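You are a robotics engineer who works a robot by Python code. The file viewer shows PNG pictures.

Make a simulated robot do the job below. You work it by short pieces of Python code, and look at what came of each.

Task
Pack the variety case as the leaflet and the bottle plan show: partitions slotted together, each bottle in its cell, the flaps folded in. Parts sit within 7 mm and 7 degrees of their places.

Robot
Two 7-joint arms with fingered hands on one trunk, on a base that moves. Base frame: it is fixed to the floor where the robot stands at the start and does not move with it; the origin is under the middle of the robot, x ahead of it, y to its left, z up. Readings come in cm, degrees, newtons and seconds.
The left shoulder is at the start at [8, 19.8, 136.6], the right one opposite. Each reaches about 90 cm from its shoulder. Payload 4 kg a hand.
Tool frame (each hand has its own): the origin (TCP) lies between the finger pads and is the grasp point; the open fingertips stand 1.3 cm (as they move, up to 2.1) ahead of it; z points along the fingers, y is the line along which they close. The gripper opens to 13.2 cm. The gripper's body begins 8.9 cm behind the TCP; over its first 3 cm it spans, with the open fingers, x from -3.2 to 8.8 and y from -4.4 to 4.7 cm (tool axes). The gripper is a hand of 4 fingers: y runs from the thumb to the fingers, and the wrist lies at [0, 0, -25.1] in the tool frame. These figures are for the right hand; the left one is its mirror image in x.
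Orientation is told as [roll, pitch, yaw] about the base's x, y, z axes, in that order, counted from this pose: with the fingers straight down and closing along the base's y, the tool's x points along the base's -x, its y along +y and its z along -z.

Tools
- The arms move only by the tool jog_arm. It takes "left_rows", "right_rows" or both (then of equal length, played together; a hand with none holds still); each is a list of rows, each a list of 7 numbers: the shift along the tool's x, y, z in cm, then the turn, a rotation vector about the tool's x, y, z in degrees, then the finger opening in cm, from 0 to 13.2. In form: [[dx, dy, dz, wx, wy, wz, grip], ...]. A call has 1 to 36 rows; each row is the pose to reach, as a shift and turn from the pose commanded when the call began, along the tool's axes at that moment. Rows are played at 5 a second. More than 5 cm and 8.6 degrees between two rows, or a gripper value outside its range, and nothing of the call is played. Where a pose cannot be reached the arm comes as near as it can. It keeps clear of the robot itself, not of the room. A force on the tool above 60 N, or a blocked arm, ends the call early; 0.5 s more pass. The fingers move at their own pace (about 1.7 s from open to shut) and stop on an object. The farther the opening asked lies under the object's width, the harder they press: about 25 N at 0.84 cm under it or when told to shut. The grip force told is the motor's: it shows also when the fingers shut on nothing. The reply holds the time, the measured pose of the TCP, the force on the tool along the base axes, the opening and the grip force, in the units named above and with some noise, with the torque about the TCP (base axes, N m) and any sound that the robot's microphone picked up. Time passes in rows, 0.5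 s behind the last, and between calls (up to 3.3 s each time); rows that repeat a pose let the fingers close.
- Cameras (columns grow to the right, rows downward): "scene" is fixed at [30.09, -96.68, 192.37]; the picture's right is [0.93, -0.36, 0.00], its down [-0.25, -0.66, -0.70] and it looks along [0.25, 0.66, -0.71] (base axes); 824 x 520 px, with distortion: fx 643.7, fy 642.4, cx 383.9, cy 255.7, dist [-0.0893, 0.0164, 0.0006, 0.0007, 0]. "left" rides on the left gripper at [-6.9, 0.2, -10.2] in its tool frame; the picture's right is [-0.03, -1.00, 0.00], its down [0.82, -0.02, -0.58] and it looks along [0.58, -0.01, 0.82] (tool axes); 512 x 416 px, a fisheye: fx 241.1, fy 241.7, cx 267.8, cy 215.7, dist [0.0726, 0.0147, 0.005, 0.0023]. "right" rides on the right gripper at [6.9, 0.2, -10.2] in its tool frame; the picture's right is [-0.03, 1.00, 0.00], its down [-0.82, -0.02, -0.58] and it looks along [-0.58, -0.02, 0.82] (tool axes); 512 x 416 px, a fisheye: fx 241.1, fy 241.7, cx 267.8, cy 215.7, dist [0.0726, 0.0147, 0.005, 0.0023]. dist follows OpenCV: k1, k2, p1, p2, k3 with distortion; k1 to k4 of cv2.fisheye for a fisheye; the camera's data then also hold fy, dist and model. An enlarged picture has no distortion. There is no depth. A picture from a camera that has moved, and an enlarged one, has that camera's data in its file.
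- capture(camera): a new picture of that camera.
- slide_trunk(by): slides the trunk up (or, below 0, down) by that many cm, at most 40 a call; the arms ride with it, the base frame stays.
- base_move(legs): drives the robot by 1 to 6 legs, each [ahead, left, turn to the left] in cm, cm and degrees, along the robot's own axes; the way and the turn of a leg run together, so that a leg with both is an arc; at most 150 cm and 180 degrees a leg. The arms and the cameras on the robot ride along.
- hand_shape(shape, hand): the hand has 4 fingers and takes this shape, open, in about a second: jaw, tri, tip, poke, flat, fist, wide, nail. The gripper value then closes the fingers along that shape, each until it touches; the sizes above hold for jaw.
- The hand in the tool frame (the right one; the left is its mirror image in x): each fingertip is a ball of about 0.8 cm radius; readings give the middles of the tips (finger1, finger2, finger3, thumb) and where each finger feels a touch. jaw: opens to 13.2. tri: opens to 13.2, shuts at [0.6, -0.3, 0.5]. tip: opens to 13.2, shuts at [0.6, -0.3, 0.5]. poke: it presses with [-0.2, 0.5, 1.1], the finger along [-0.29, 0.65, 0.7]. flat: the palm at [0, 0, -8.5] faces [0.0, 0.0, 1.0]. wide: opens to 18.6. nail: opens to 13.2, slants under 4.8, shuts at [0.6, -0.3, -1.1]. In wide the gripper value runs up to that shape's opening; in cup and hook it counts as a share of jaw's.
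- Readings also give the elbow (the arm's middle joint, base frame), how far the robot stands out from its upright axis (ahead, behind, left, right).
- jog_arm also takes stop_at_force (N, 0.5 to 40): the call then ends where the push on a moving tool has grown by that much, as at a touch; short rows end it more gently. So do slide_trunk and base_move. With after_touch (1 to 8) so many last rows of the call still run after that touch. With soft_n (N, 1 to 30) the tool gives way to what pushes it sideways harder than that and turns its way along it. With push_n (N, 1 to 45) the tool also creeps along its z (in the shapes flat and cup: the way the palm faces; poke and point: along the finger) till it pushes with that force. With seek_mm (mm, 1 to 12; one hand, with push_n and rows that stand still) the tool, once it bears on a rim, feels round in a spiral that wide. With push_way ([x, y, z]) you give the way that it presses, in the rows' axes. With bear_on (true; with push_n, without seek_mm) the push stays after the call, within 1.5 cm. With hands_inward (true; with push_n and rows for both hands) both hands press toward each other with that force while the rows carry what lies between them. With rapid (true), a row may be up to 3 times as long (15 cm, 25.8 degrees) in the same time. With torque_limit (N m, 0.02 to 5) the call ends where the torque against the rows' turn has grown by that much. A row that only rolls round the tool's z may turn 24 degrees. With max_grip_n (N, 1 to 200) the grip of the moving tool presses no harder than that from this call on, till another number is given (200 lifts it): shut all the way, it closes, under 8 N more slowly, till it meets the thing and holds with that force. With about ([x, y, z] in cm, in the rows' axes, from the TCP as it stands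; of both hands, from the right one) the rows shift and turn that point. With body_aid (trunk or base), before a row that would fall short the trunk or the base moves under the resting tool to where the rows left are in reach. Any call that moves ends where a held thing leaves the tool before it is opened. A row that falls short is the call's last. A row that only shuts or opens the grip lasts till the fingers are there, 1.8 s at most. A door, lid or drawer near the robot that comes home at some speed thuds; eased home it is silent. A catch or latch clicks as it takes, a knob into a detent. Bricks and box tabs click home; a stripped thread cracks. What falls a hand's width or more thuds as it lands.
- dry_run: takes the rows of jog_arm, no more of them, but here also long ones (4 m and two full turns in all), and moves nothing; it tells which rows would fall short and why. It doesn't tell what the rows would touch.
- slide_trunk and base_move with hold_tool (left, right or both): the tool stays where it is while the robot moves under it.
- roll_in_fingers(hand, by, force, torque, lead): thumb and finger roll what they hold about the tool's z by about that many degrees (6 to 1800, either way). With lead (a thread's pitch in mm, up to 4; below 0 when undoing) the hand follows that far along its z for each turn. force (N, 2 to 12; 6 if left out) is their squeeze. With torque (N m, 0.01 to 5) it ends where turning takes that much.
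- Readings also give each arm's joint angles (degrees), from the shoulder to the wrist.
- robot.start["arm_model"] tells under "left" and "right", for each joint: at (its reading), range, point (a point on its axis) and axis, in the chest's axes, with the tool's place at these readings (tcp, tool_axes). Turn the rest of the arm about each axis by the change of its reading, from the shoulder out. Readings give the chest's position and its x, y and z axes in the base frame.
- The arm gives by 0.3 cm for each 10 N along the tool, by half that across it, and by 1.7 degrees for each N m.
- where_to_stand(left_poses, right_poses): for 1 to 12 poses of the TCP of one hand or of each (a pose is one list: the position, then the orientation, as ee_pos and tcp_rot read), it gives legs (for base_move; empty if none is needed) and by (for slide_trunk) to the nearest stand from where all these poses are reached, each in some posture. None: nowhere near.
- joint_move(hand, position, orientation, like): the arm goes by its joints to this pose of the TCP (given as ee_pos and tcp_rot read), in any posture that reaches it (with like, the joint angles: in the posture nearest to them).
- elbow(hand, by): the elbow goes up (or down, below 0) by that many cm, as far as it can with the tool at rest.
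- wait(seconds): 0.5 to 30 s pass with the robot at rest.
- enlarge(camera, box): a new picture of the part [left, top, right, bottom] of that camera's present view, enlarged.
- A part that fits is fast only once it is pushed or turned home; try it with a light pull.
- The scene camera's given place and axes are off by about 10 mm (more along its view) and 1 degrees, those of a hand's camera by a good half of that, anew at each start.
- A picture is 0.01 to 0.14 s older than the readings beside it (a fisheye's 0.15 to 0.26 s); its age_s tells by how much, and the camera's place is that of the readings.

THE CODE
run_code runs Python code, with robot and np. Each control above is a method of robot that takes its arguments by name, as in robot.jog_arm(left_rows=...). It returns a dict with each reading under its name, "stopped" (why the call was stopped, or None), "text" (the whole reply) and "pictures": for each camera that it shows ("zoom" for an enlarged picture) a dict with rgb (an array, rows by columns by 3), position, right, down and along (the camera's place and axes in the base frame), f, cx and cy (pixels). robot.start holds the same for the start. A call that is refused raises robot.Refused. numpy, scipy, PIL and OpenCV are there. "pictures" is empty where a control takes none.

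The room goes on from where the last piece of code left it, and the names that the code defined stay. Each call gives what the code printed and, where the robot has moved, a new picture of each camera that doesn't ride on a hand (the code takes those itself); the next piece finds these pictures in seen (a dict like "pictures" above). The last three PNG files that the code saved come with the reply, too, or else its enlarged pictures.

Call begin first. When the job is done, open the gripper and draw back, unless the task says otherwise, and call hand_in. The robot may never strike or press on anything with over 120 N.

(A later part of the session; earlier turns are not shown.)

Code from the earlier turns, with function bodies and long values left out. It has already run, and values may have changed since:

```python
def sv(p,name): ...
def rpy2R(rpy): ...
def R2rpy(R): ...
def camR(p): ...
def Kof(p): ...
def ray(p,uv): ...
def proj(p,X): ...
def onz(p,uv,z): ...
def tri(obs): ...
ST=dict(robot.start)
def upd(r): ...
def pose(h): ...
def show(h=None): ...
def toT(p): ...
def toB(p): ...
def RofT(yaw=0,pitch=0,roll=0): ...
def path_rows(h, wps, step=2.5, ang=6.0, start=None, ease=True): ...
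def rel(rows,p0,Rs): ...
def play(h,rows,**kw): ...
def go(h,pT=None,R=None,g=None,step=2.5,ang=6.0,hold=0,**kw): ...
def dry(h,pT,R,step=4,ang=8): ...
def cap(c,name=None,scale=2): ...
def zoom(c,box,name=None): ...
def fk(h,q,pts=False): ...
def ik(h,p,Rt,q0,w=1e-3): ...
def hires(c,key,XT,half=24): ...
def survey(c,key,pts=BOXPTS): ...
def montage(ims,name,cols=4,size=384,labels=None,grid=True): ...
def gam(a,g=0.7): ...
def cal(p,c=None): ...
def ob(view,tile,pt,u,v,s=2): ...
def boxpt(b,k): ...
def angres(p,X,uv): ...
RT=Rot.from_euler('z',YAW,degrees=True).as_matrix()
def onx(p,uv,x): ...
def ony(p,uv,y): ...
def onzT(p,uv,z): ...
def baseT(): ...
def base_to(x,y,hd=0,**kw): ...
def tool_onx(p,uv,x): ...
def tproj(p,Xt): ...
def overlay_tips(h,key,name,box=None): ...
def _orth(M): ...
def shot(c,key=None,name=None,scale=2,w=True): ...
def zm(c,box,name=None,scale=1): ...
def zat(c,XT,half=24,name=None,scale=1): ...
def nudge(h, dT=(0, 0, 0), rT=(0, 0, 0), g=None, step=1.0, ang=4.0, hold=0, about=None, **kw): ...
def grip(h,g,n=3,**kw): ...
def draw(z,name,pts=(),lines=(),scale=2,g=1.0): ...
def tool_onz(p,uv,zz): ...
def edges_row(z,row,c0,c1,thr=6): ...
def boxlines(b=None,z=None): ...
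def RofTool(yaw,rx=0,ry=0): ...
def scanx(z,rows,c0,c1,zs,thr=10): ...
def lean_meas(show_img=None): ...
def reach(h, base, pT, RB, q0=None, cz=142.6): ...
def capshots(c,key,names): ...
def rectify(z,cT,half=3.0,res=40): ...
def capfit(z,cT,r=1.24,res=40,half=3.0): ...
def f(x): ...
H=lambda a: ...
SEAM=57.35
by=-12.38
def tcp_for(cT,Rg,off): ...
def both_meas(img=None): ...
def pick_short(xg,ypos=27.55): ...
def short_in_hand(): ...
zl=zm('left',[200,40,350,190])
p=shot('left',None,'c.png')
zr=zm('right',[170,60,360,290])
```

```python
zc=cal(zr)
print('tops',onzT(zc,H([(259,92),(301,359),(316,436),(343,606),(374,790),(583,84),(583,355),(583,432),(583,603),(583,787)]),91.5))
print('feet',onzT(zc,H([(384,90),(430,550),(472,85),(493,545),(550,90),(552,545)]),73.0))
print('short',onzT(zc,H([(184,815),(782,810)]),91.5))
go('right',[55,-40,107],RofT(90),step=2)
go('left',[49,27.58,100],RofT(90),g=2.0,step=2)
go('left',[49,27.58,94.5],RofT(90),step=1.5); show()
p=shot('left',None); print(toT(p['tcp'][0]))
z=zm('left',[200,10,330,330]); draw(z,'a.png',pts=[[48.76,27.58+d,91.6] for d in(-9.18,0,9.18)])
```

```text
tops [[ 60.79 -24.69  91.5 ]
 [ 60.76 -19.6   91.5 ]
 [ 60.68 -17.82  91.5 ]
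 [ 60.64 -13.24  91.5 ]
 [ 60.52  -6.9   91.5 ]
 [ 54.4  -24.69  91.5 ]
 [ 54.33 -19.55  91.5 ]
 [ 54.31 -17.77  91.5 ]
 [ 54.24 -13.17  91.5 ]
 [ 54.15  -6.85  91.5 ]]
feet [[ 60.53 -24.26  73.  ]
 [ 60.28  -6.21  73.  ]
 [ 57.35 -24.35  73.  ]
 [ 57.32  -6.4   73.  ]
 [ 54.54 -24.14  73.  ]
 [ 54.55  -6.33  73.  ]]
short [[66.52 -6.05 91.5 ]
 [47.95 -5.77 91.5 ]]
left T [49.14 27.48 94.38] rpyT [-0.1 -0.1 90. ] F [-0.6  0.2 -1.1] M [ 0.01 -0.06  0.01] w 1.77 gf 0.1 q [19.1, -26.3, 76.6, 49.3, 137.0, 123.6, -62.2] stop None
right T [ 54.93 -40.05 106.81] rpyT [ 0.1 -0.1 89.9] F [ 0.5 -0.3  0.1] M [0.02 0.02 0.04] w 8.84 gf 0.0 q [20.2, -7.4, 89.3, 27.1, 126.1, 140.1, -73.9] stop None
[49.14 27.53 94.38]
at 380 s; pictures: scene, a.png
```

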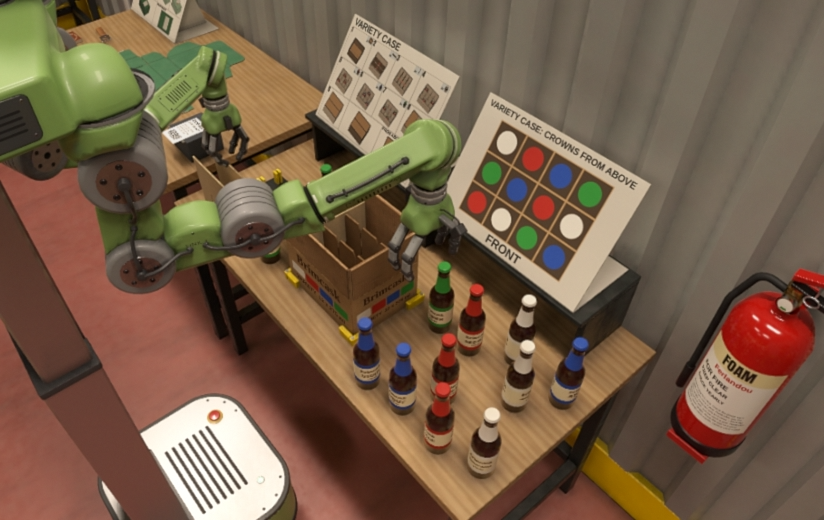

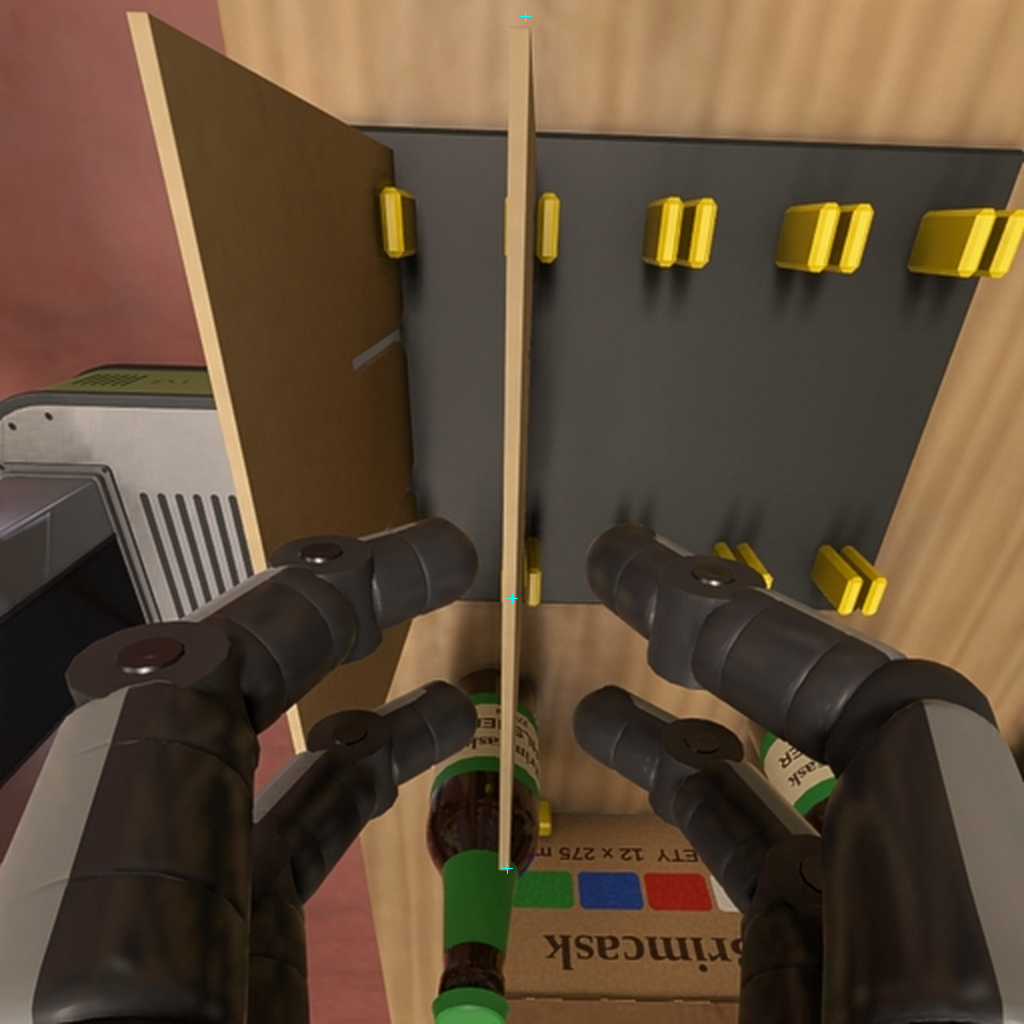

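```python
G=pick_short(48.98,27.47); d_top=91.6-G[2]
go('left',[50,27.5,101],RofT(90),step=1.5)
go('left',[59,27.5,110],RofT(90),step=2)
go('left',[60,27.5,115.8],RofT(90),step=2); show('left')
p=shot('left',None)
z=short_in_hand(); draw(z,'a.png')
go('left',[58.5,12,115.8],RofT(150),step=2,ang=5)
print(dry('left',[57.4,by-6.28,115.8],RofT(165)))
go('left',[57.4,by-6.28,115.8],RofT(165),step=1.8,ang=3); show()
p=shot('left',None,'b.png'); print(toT(p['tcp'][0]),R2rpy(RT.T@p['tcp'][1]))
shot('right',None,'c.png')
```

```text
0.0 15.0 [[-1.84, 0.21, 0.54], [1.75, 0.21, 0.47], [1.88, -0.19, 0.51], [-1.86, -0.06, 0.4]]
[48.91 27.56 90.71]
left T [48.92 27.51 96.7 ] rpyT [-0.2 -0.1 90. ] F [0.  0.6 0.2] M [ 0.01 -0.01 -0.02] w 0.0 gf 15.0 q [19.1, -27.7, 80.2, 50.1, 134.2, 128.1, -64.9] stop None
left T [ 59.85  27.34 115.8 ] rpyT [-0.1 -0.3 89.9] F [-0.5 -1.1  0.1] M [-0.   -0.01  0.01] w 0.0 gf 14.8 q [14.7, 12.4, 88.6, 13.9, 115.4, 153.2, -79.4] stop None
60 top y [0.35 0.07] x -8.4  as bottom [ 0.44 -0.38]
250 top y [0.4  0.33 0.03] x -6.6  as bottom [ 0.61  0.38 -0.51]
470 top y [0.28 0.  ] x -3.6  as bottom [ 0.24 -0.58]
every row is in reach
left fingertips at the last pose, as now bent (base frame): [[58.5, 0.5, 115.4], [62.1, 0.8, 115.4], [62.0, 2.2, 115.4], [58.4, 1.8, 115.4]]
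left T [ 57.46 -18.55 115.83] rpyT [ -0.1   0.  164.9] F [ 0.5 -0.6  0.2] M [ 0.    0.01 -0.06] w 0.0 gf 14.7 q [-36.7, 34.8, 55.0, 24.7, 116.7, 151.7, 48.4] stop None
right T [ 55.01 -40.25 106.86] rpyT [ 0.1 -0.2 89.9] F [ 0.1 -1.  -0.1] M [-0.03  0.02 -0.01] w 8.84 gf 0.2 q [20.2, -7.9, 86.8, 29.8, 126.5, 139.5, -73.4] stop None
[ 57.46 -18.48 115.84] [ -0.03  -0.06 164.88]
at 402 s; pictures: scene, a.png, b.png, c.png
```

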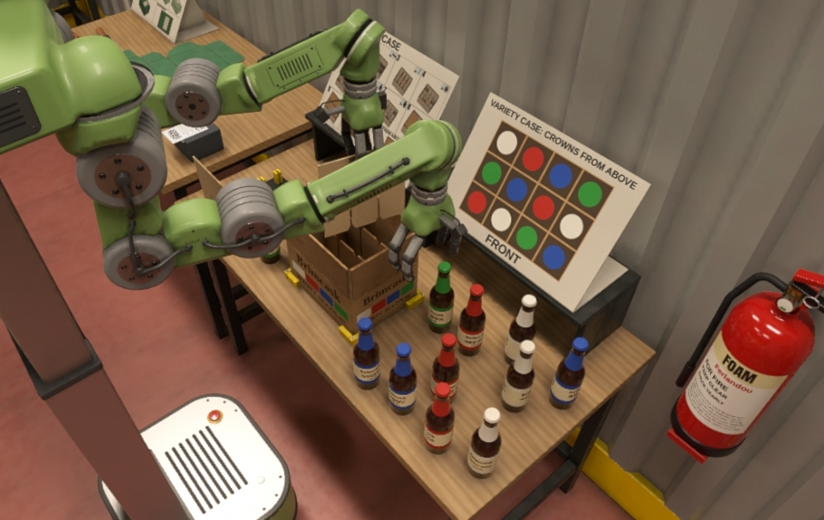

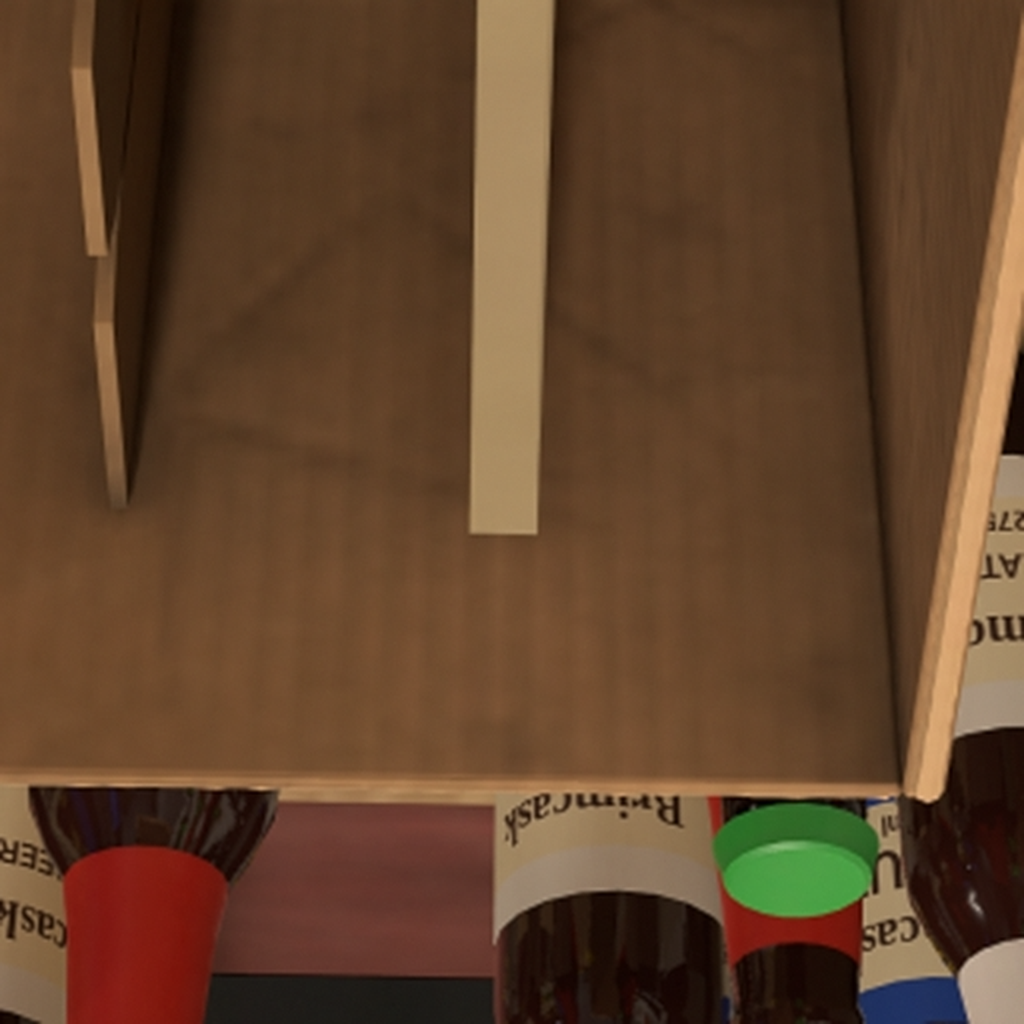

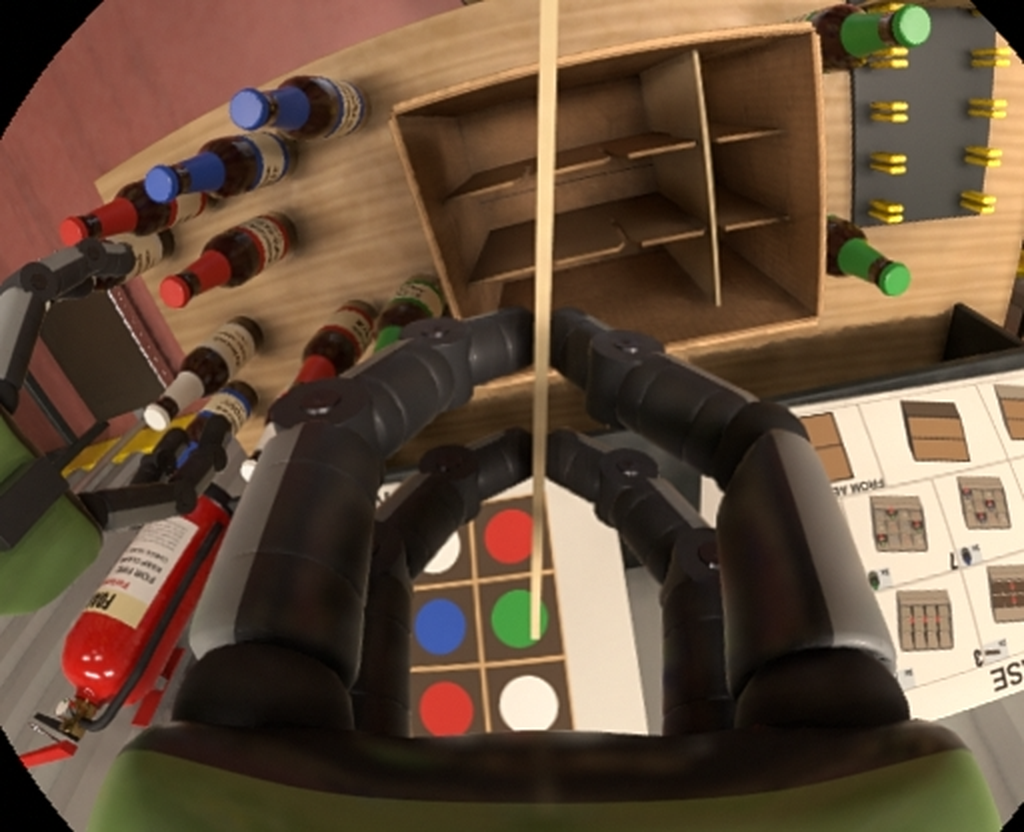

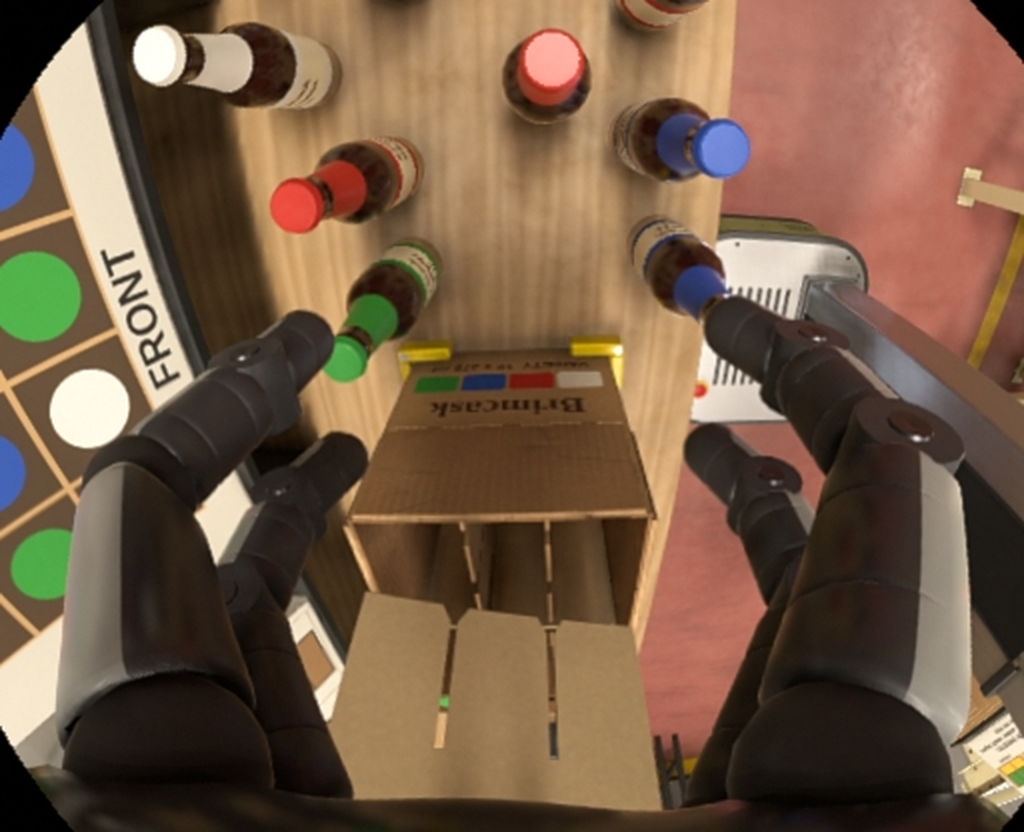

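```python
print('far top corner',tool_onz(z,H([(470,533),(537,534)]),-d_top))
def short_enter(y,yaw=180):
    go('left',[SEAM+0.05,y,111],RofT(165),step=0.4,stop_at_force=2.5); show('left')
    if ST['stopped']: return
    go('left',[SEAM+0.05,y,111],RofT(yaw),ang=1.2,stop_at_force=2.5); show('left')
    if ST['stopped']: return
    nudge('left',(0,0,-1.5),step=0.2,stop_at_force=2.5)
short_enter(by-6.28+0.1,179.2)
p=shot('left',None); print(toT(p['tcp'][0]),R2rpy(RT.T@p['tcp'][1]))
zl=zm('left',[215,50,335,170]); draw(zl,'a.png',g=0.6)
pr=shot('right',w=False); zr=zat('right',[57.4,-18.7,92],38); draw(zr,'b.png',g=0.7)
```

```text
far top corner [[ 9.34  0.11 -0.89]
 [ 9.34 -0.19 -0.89]]
left T [ 57.25 -18.7  111.02] rpyT [ -0.1  -0.1 164.9] F [-0.2 -0.2  0.2] M [ 0.03 -0.02  0.02] w 0.0 gf 15.0 q [-36.9, 31.0, 49.1, 30.7, 123.4, 143.5, 55.2] stop None
left T [ 57.45 -18.53 110.99] rpyT [  0.3  -0.2 179.5] F [ 0.1  0.3 -0.2] M [ 0.02  0.   -0.03] w 0.0 gf 15.2 q [-36.5, 31.5, 46.5, 33.9, 122.0, 145.8, 67.7] stop None
[ 57.42 -18.39 109.57] [  0.25  -0.22 179.43]
at 410 s; pictures: scene, a.png, b.png
```

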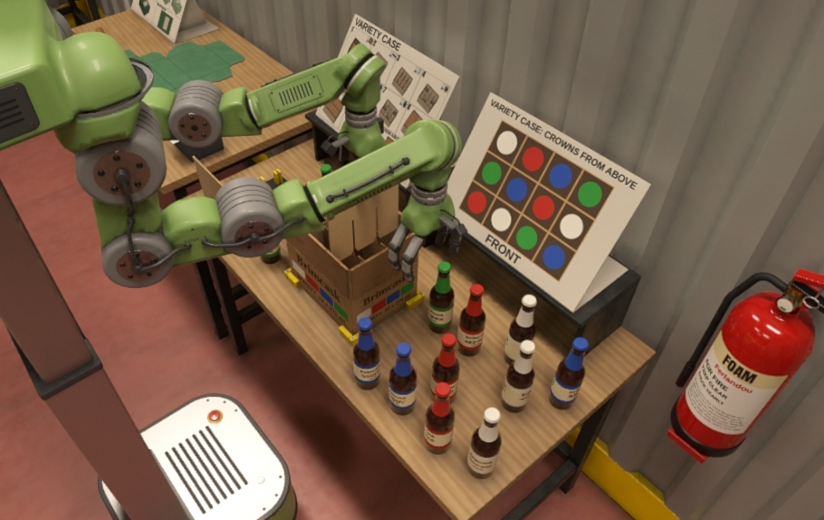

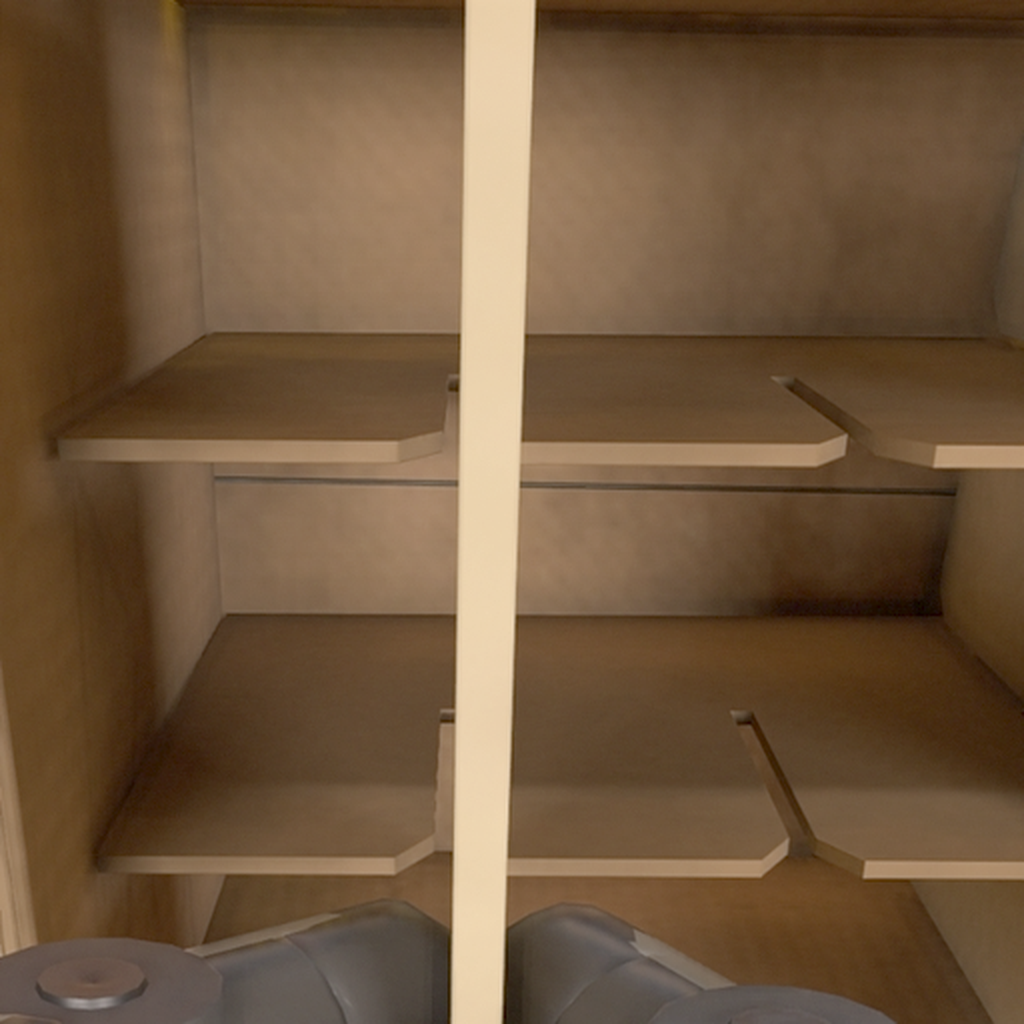

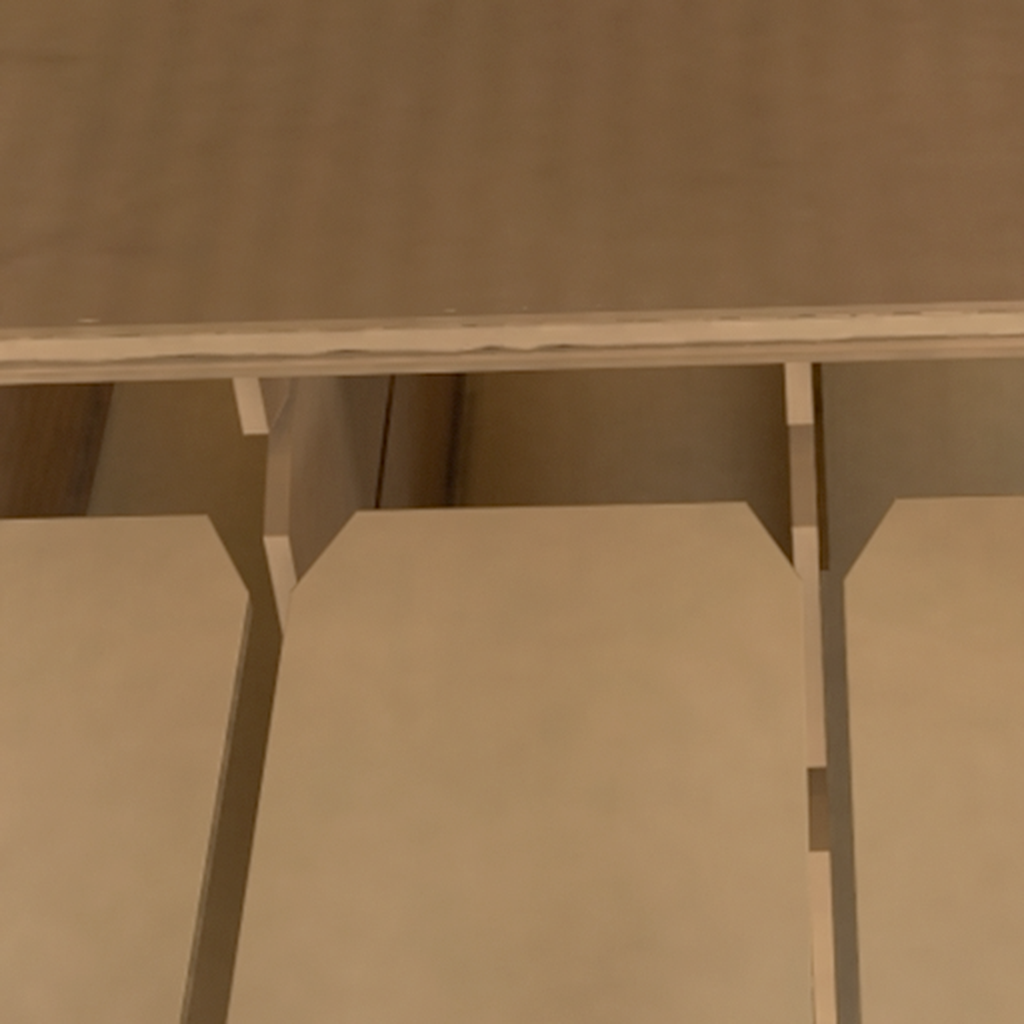

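```python
zc=cal(zl); N=onzT(zc,H([(398,441),(393,856),(818,445),(934,446),(762,860),(864,861)]),91.2); print(N)
P,Rt=p['tcp']; print('top line',toT(np.array([P+Rt@np.array([x,0.21-0.0141*(x+8.4),-0.9]) for x in(-3.1,3.2)])))
zc=cal(zr)
Q=onzT(zc,H([(256,434),(277,536),(801,424),(805,526)]),91.2); print(Q)
print(onzT(zc,H([(207,515),(356,511),(746,502),(897,498)]),91.75))
```

```text
[[ 54.24 -19.62  91.2 ]
 [ 60.6  -19.7   91.2 ]
 [ 54.17 -13.29  91.2 ]
 [ 54.15 -11.55  91.2 ]
 [ 60.53 -13.34  91.2 ]
 [ 60.51 -11.59  91.2 ]]
top line [[ 54.32 -18.49 110.48]
 [ 60.62 -18.47 110.46]]
[[ 60.69 -19.12  91.2 ]
 [ 60.64 -17.31  91.2 ]
 [ 54.17 -19.07  91.2 ]
 [ 54.14 -17.27  91.2 ]]
[[ 61.3  -18.34  91.75]
 [ 59.51 -18.35  91.75]
 [ 54.85 -18.34  91.75]
 [ 53.04 -18.35  91.75]]
at 410 s; pictures: none, as the robot has not moved
```

```python
P=toT(pose('left')[0])
nudge('left',(0.05,-0.28,0),(0.87,-0.25,0),step=0.1,ang=0.3)
def short_down():
    for dz in(3,6.3,4,6.6):
        nudge('left',(0,0,-dz),step=0.2,stop_at_force=3.5); show('left')
        if ST['stopped']: break
short_down()
p=shot('left',None,'c.png'); print(toT(p['tcp'][0]),R2rpy(RT.T@p['tcp'][1]))
pr=shot('right',w=False); zr=zat('right',[57.4,-18.7,92],50); draw(zr,'b.png',g=0.7)
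```

```text
left T [ 57.4  -18.59 106.52] rpyT [ -0.6   0.1 179.6] F [-1.1 -0.1 -0.4] M [0.02 0.02 0.02] w 0.0 gf 15.3 q [-37.1, 31.5, 38.2, 38.2, 126.7, 138.2, 73.7] stop None
left T [ 57.57 -18.62 100.31] rpyT [ -0.6   0.1 179.6] F [-0.1  0.3 -0.8] M [-0.   -0.01  0.  ] w 0.0 gf 14.5 q [-37.1, 32.4, 27.7, 41.0, 134.7, 126.3, 81.8] stop None
left T [ 57.44 -18.67  96.29] rpyT [ -0.6   0.1 179.6] F [-0.1 -0.2 -0.2] M [-0.01  0.03  0.01] w 0.0 gf 15.6 q [-37.1, 34.1, 21.2, 40.4, 139.7, 117.8, 86.9] stop None
STOPPED: stopped in row 32 (left hand): the force on the tool changed by as much as was asked; the commanded pose now lies on the row's line, as far along as the tool got
left T [ 57.54 -18.84  90.34] rpyT [ -0.6   0.1 179.6] F [0.1 0.8 0.6] M [0.03 0.02 0.  ] w 0.0 gf 15.0 q [-37.1, 39.8, 10.1, 35.4, 147.2, 103.1, 94.4] stop stopped in row 32 (left hand): the force on the tool changed by as much as was asked; the commanded pose now lies on the row's line, as far along as the tool got
[ 57.56 -18.66  90.24] [ -0.6    0.09 179.53]
at 433 s; pictures: scene, c.png, b.png
```

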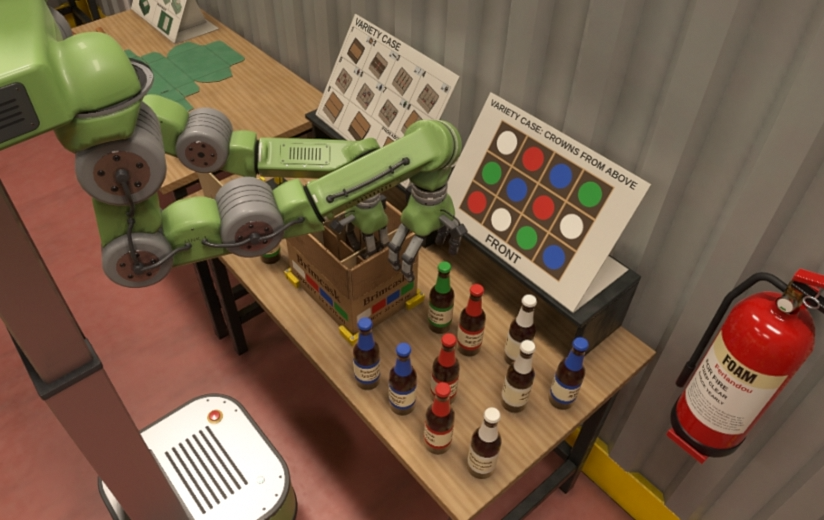

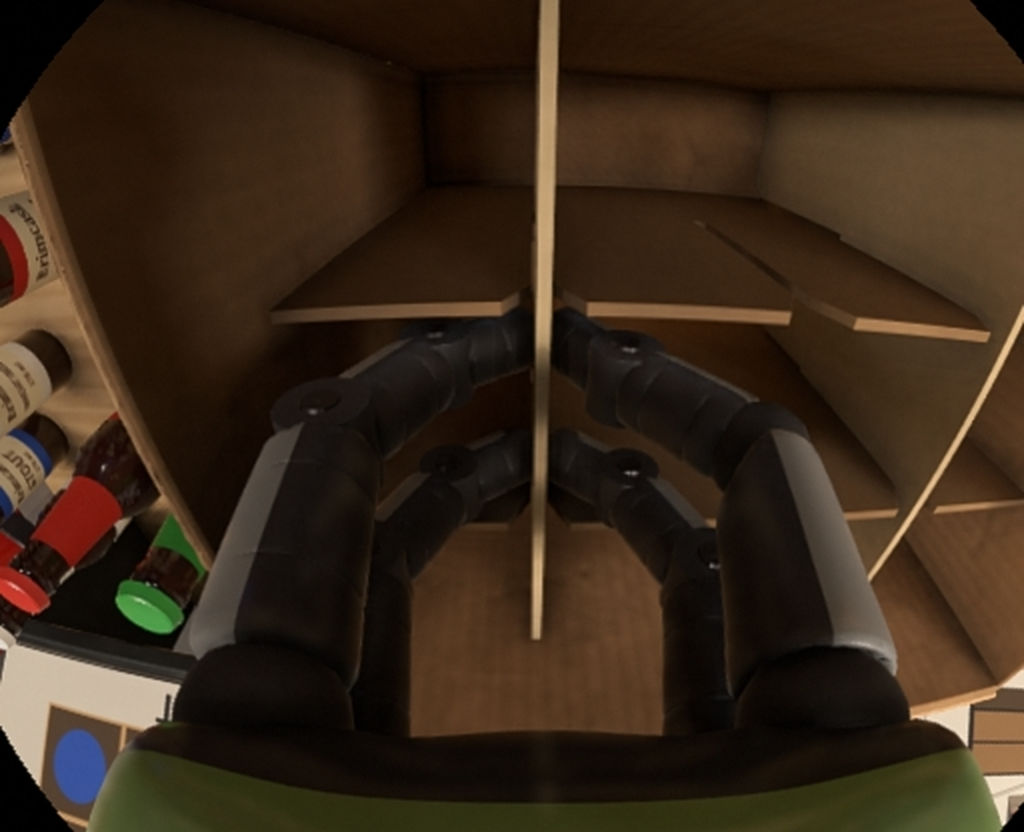

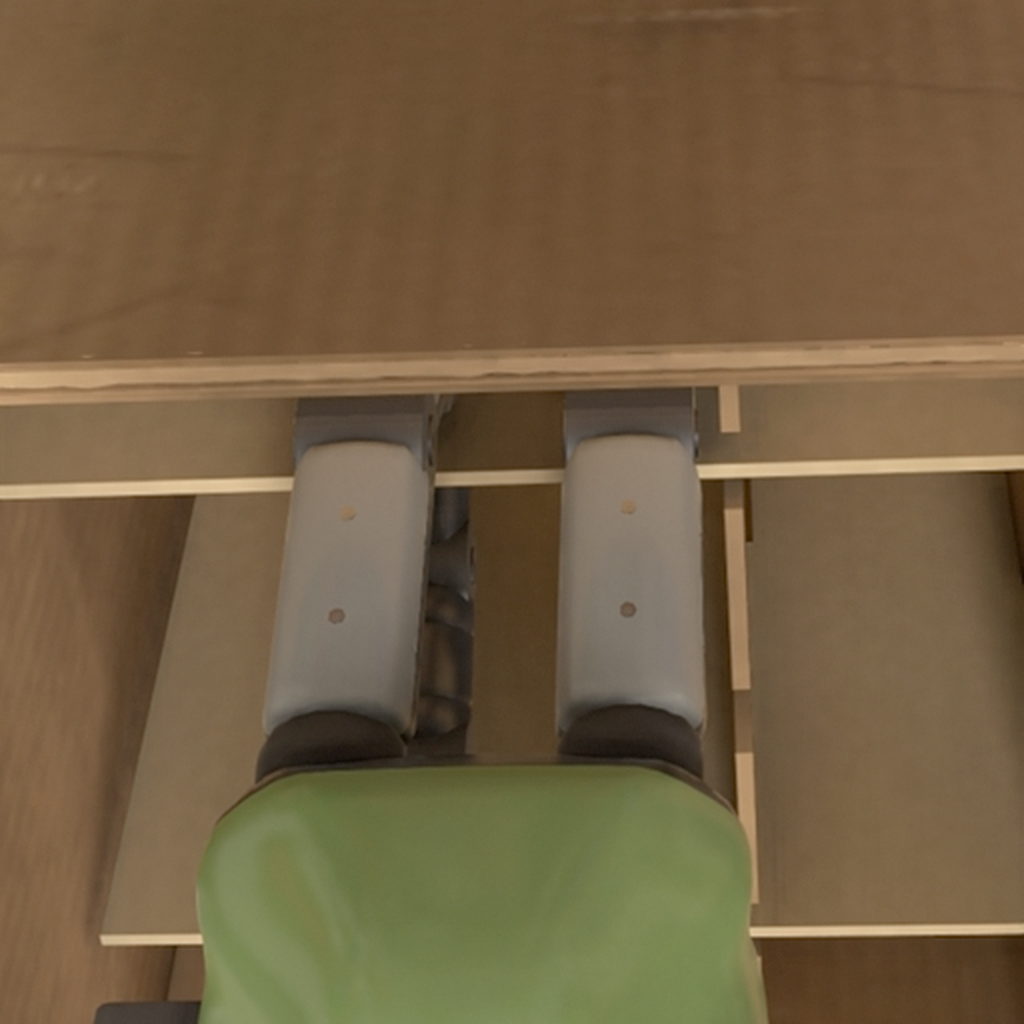

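```python
grip('left',0.0,n=2,max_grip_n=3)
grip('left',0.7,n=3); grip('left',1.8,n=3)
nudge('left',(0,0,4),step=0.5)
go('left',[57,-16,104],RofT(180),step=1.5)
go('left',[54,18,103],RofT(100),step=2,g=2.0)
print(dry('left',[43.6,27.55,100],RofT(90)))
go('left',[43.6,27.55,100],RofT(90),step=2)
go('left',[43.6,27.55,94.5],RofT(90),step=1.5); show()
p=shot('left',None); print(toT(p['tcp'][0]))
z=zm('left',[200,10,330,330]); draw(z,'a.png',pts=[[43.3,27.5+d,91.6] for d in(-9.18,0,9.18)])
```

```text
every row is in reach
left fingertips at the last pose, as now bent (base frame): [[29.9, 41.5, 99.5], [31.0, 38.1, 99.4], [34.4, 39.2, 99.5], [33.3, 42.6, 99.5]]
left T [43.63 27.42 94.49] rpyT [-0.2  0.  89.7] F [1.4 0.3 1.1] M [-0.01  0.    0.  ] w 1.85 gf 0.1 q [22.2, -39.3, 77.3, 61.7, 137.1, 123.6, -65.5] stop None
right T [ 55.01 -40.02 106.88] rpyT [ 0.1 -0.1 89.9] F [ 0.5  0.3 -0.4] M [-0.02  0.02 -0.03] w 8.84 gf 0.1 q [20.1, -7.6, 86.6, 29.6, 126.5, 139.5, -73.4] stop None
[43.66 27.54 94.43]
at 451 s; pictures: scene, a.png
```

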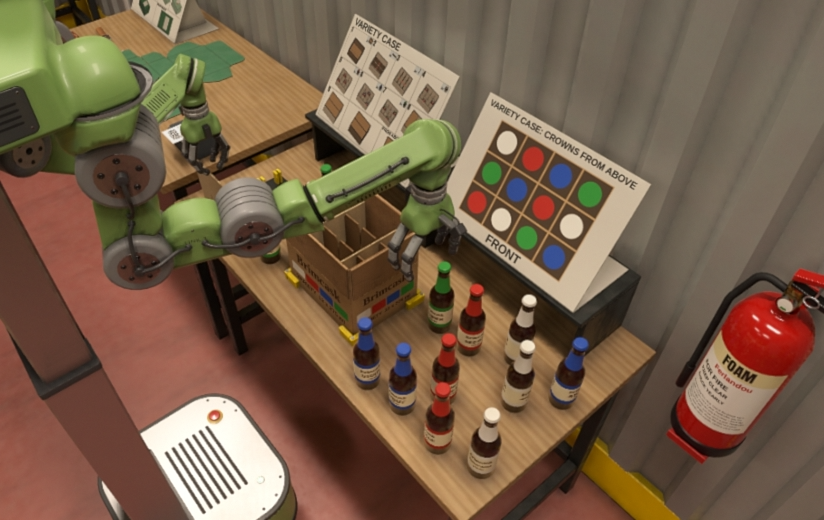

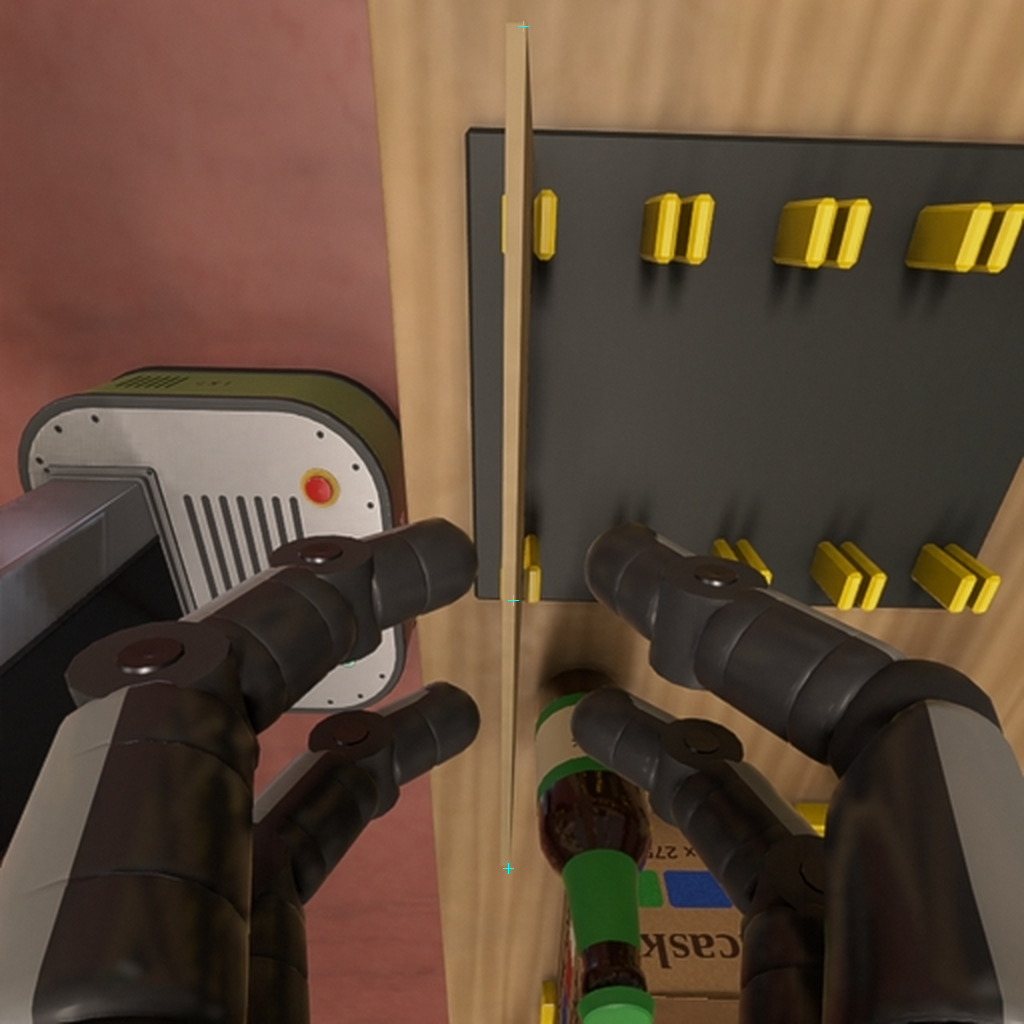

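```python
G=pick_short(43.56,27.54); d_top=91.6-G[2]
go('left',[44,27.5,101],RofT(90),step=1.5)
go('left',[58,27.5,108],RofT(90),step=2)
go('left',[60,27.5,115.8],RofT(90),step=2); show('left')
p=shot('left',None)
z=short_in_hand()
a=z['rgb'].astype(float).sum(2); 
go('left',[58.5,12,115.8],RofT(150),step=2,ang=5)
go('left',[57.4,by,115.8],RofT(165),step=1.8,ang=3)
short_enter(by,179.6)
p=shot('left',None); print(toT(p['tcp'][0]),R2rpy(RT.T@p['tcp'][1]))
zl=zm('left',[215,50,335,170]); draw(zl,'a.png',g=0.6)
pr=shot('right',w=False); zr=zat('right',[57.4,by,92],38); draw(zr,'b.png',g=0.7)
draw(z,'c.png',scale=1)
```

```text
0.08 15.1 [[-1.78, 0.21, 0.47], [1.78, 0.21, 0.4], [1.83, -0.11, 0.41], [-1.76, -0.17, 0.36]]
[43.5  27.57 90.86]
left T [43.44 27.53 96.78] rpyT [-0.1  0.1 90.1] F [ 0.4 -0.4 -0.4] M [-0.03  0.02 -0.02] w 0.08 gf 14.3 q [22.2, -40.9, 80.8, 62.8, 134.2, 128.3, -67.9] stop None
left T [ 59.97  27.47 115.68] rpyT [-0.   0.1 90.1] F [ 0.2 -0.1  0.2] M [ 0.01 -0.    0.02] w 0.05 gf 14.6 q [14.8, 12.0, 85.6, 17.8, 114.6, 154.3, -80.1] stop None
60 top y [0.29 0.01] x -8.5  as bottom [ 0.27 -0.54]
250 top y [ 0.44  0.32  0.28 -0.02] x -6.6  as bottom [ 0.72  0.35  0.24 -0.63]
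470 top y [ 0.25 -0.02] x -3.6  as bottom [ 0.17 -0.65]
left T [ 57.19 -12.34 111.04] rpyT [  0.   -0.1 165.1] F [ 0.7 -0.9  0.2] M [-0.02  0.02  0.02] w 0.08 gf 14.9 q [-31.4, 18.3, 63.3, 30.0, 122.0, 145.4, 48.3] stop None
left T [ 57.45 -12.4  110.99] rpyT [ -0.2  -0.2 179.5] F [-0.6  0.  -0.1] M [ 0.02 -0.02  0.01] w 0.08 gf 14.8 q [-31.4, 19.9, 59.6, 32.9, 120.1, 147.6, 60.9] stop None
[ 57.59 -12.33 109.51] [ -0.2   -0.22 179.34]
at 479 s; pictures: scene, a.png, b.png, c.png
```

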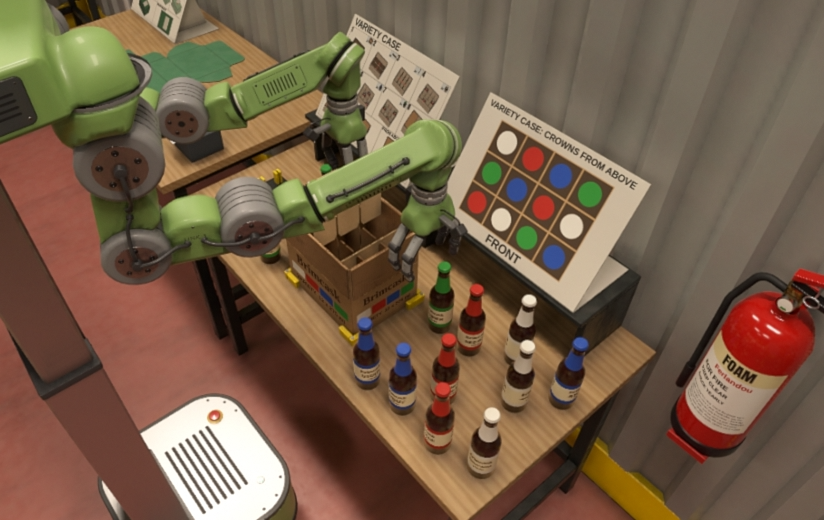

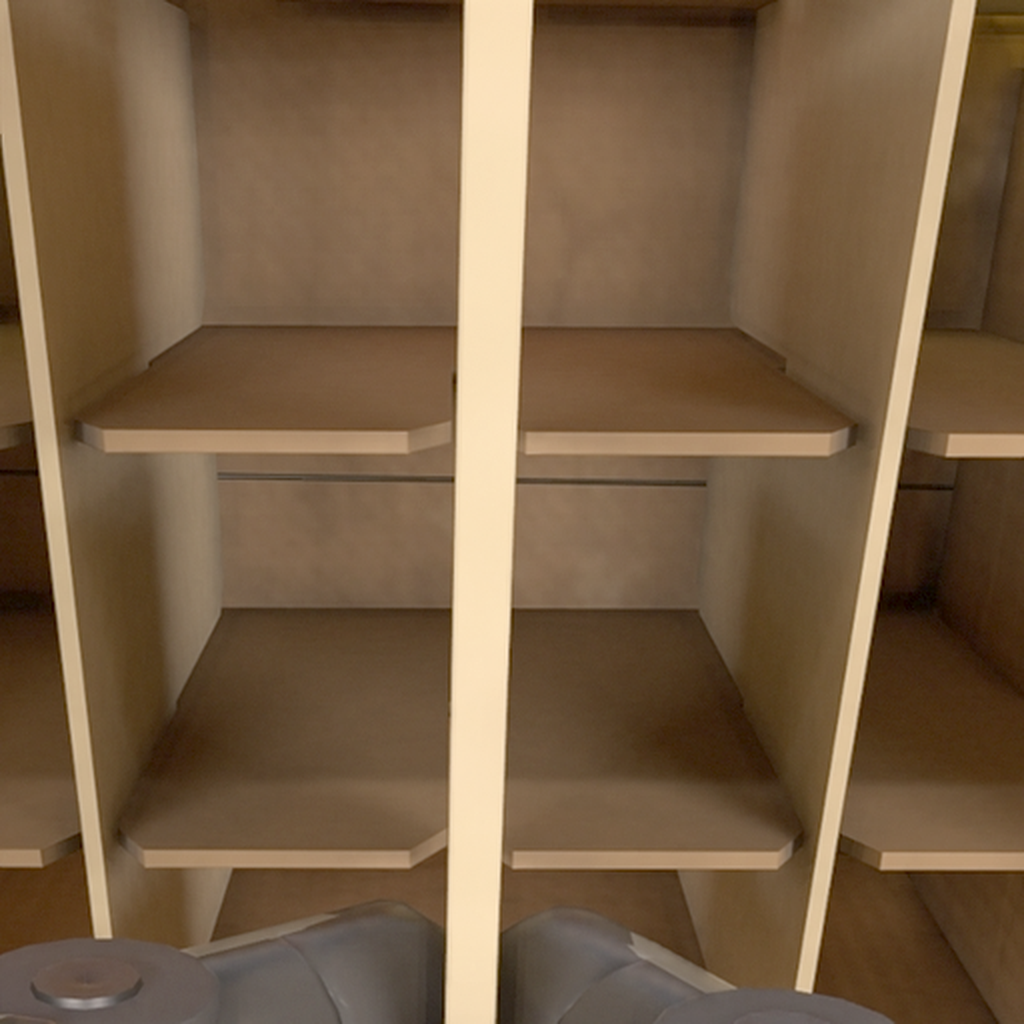

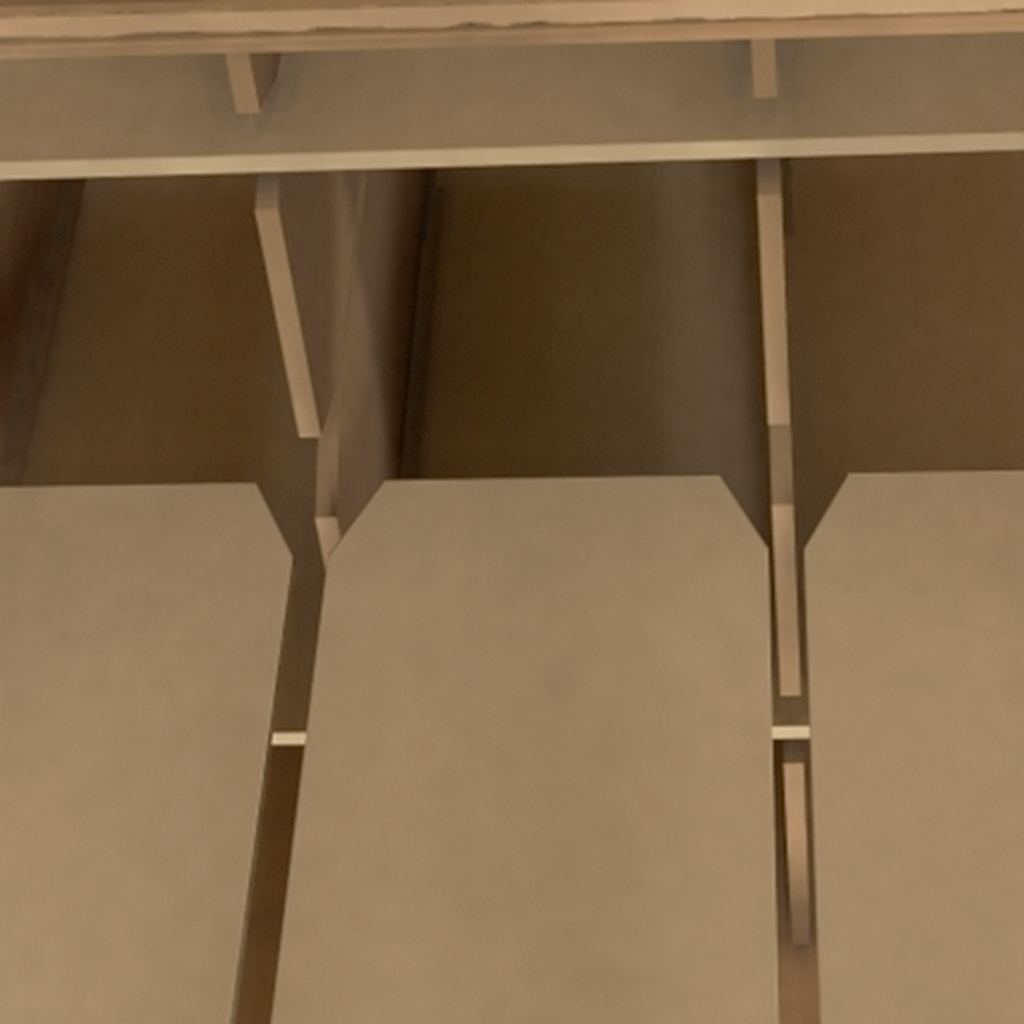

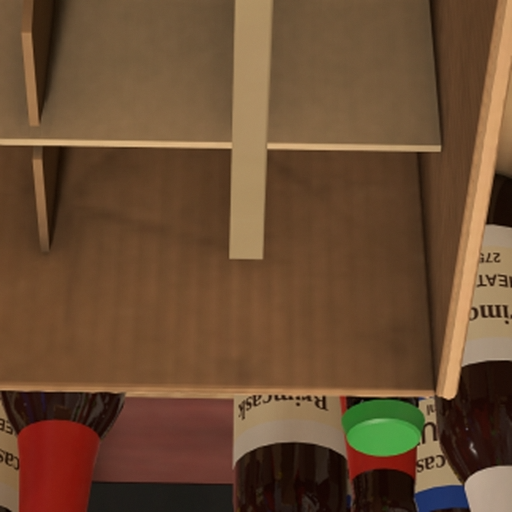

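```python
zc=cal(zl); N=onzT(zc,H([(408,431),(526,432),(411,851),(513,851)]),91.2); print(N)
P,Rt=p['tcp']; print('top line',toT(np.array([P+Rt@np.array([x,0.15-0.007*(x+8.4),-0.75]) for x in(-3.1,3.2)])))
zc=cal(zr)
Q=onzT(zc,H([(308,437),(326,517),(780,425),(784,505)]),91.2); print(Q)
print(onzT(zc,H([(257,483),(385,480),(720,476),(848,473)]),91.75))
```

```text
[[ 54.26 -13.25  91.2 ]
 [ 54.25 -11.48  91.2 ]
 [ 60.65 -13.18  91.2 ]
 [ 60.62 -11.43  91.2 ]]
top line [[ 54.49 -12.4  110.27]
 [ 60.79 -12.43 110.25]]
[[ 60.53 -12.5   91.2 ]
 [ 60.46 -10.7   91.2 ]
 [ 53.99 -12.53  91.2 ]
 [ 53.95 -10.74  91.2 ]]
[[ 61.2  -12.26  91.75]
 [ 59.44 -12.26  91.75]
 [ 54.84 -12.18  91.75]
 [ 53.08 -12.18  91.75]]
at 479 s; pictures: none, as the robot has not moved
```

```python
nudge('left',(0.0,0.08,0),(0.15,-0.25,0.25),step=0.1,ang=0.3)
short_down()
p=shot('left',None,'c.png'); print(toT(p['tcp'][0]),R2rpy(RT.T@p['tcp'][1]))
```

```text
left T [ 57.56 -12.19 106.48] rpyT [ -0.3   0.4 179.9] F [ 0.1 -0.   0.3] M [-0.01  0.03  0.01] w 0.08 gf 14.8 q [-31.4, 18.1, 52.0, 39.4, 125.2, 140.5, 66.8] stop None
left T [ 57.5  -12.31 100.13] rpyT [ -0.3   0.3 179.9] F [ 0.4  0.5 -0.4] M [ 0.    0.   -0.01] w 0.08 gf 15.1 q [-31.5, 19.0, 40.8, 43.3, 133.0, 129.2, 74.8] stop None
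left T [ 57.45 -12.25  96.08] rpyT [ -0.3   0.3 179.9] F [ 0.3 -0.2  0.1] M [-0.04  0.    0.  ] w 0.08 gf 15.4 q [-31.5, 20.1, 34.2, 43.9, 137.9, 121.3, 79.7] stop None
STOPPED: stopped in row 31 (left hand): the force on the tool changed by as much as was asked; the commanded pose now lies on the row's line, as far along as the tool got
left T [ 57.41 -12.4   90.6 ] rpyT [ -0.3   0.3 179.9] F [-0.5 -0.7 -0.9] M [-0.02  0.02  0.01] w 0.08 gf 14.8 q [-31.5, 24.0, 24.4, 41.5, 144.4, 109.1, 86.4] stop stopped in row 31 (left hand): the force on the tool changed by as much as was asked; the commanded pose now lies on the row's line, as far along as the tool got
[ 57.49 -12.27  90.65] [ -0.31   0.3  179.85]
at 502 s; pictures: scene, c.png
```

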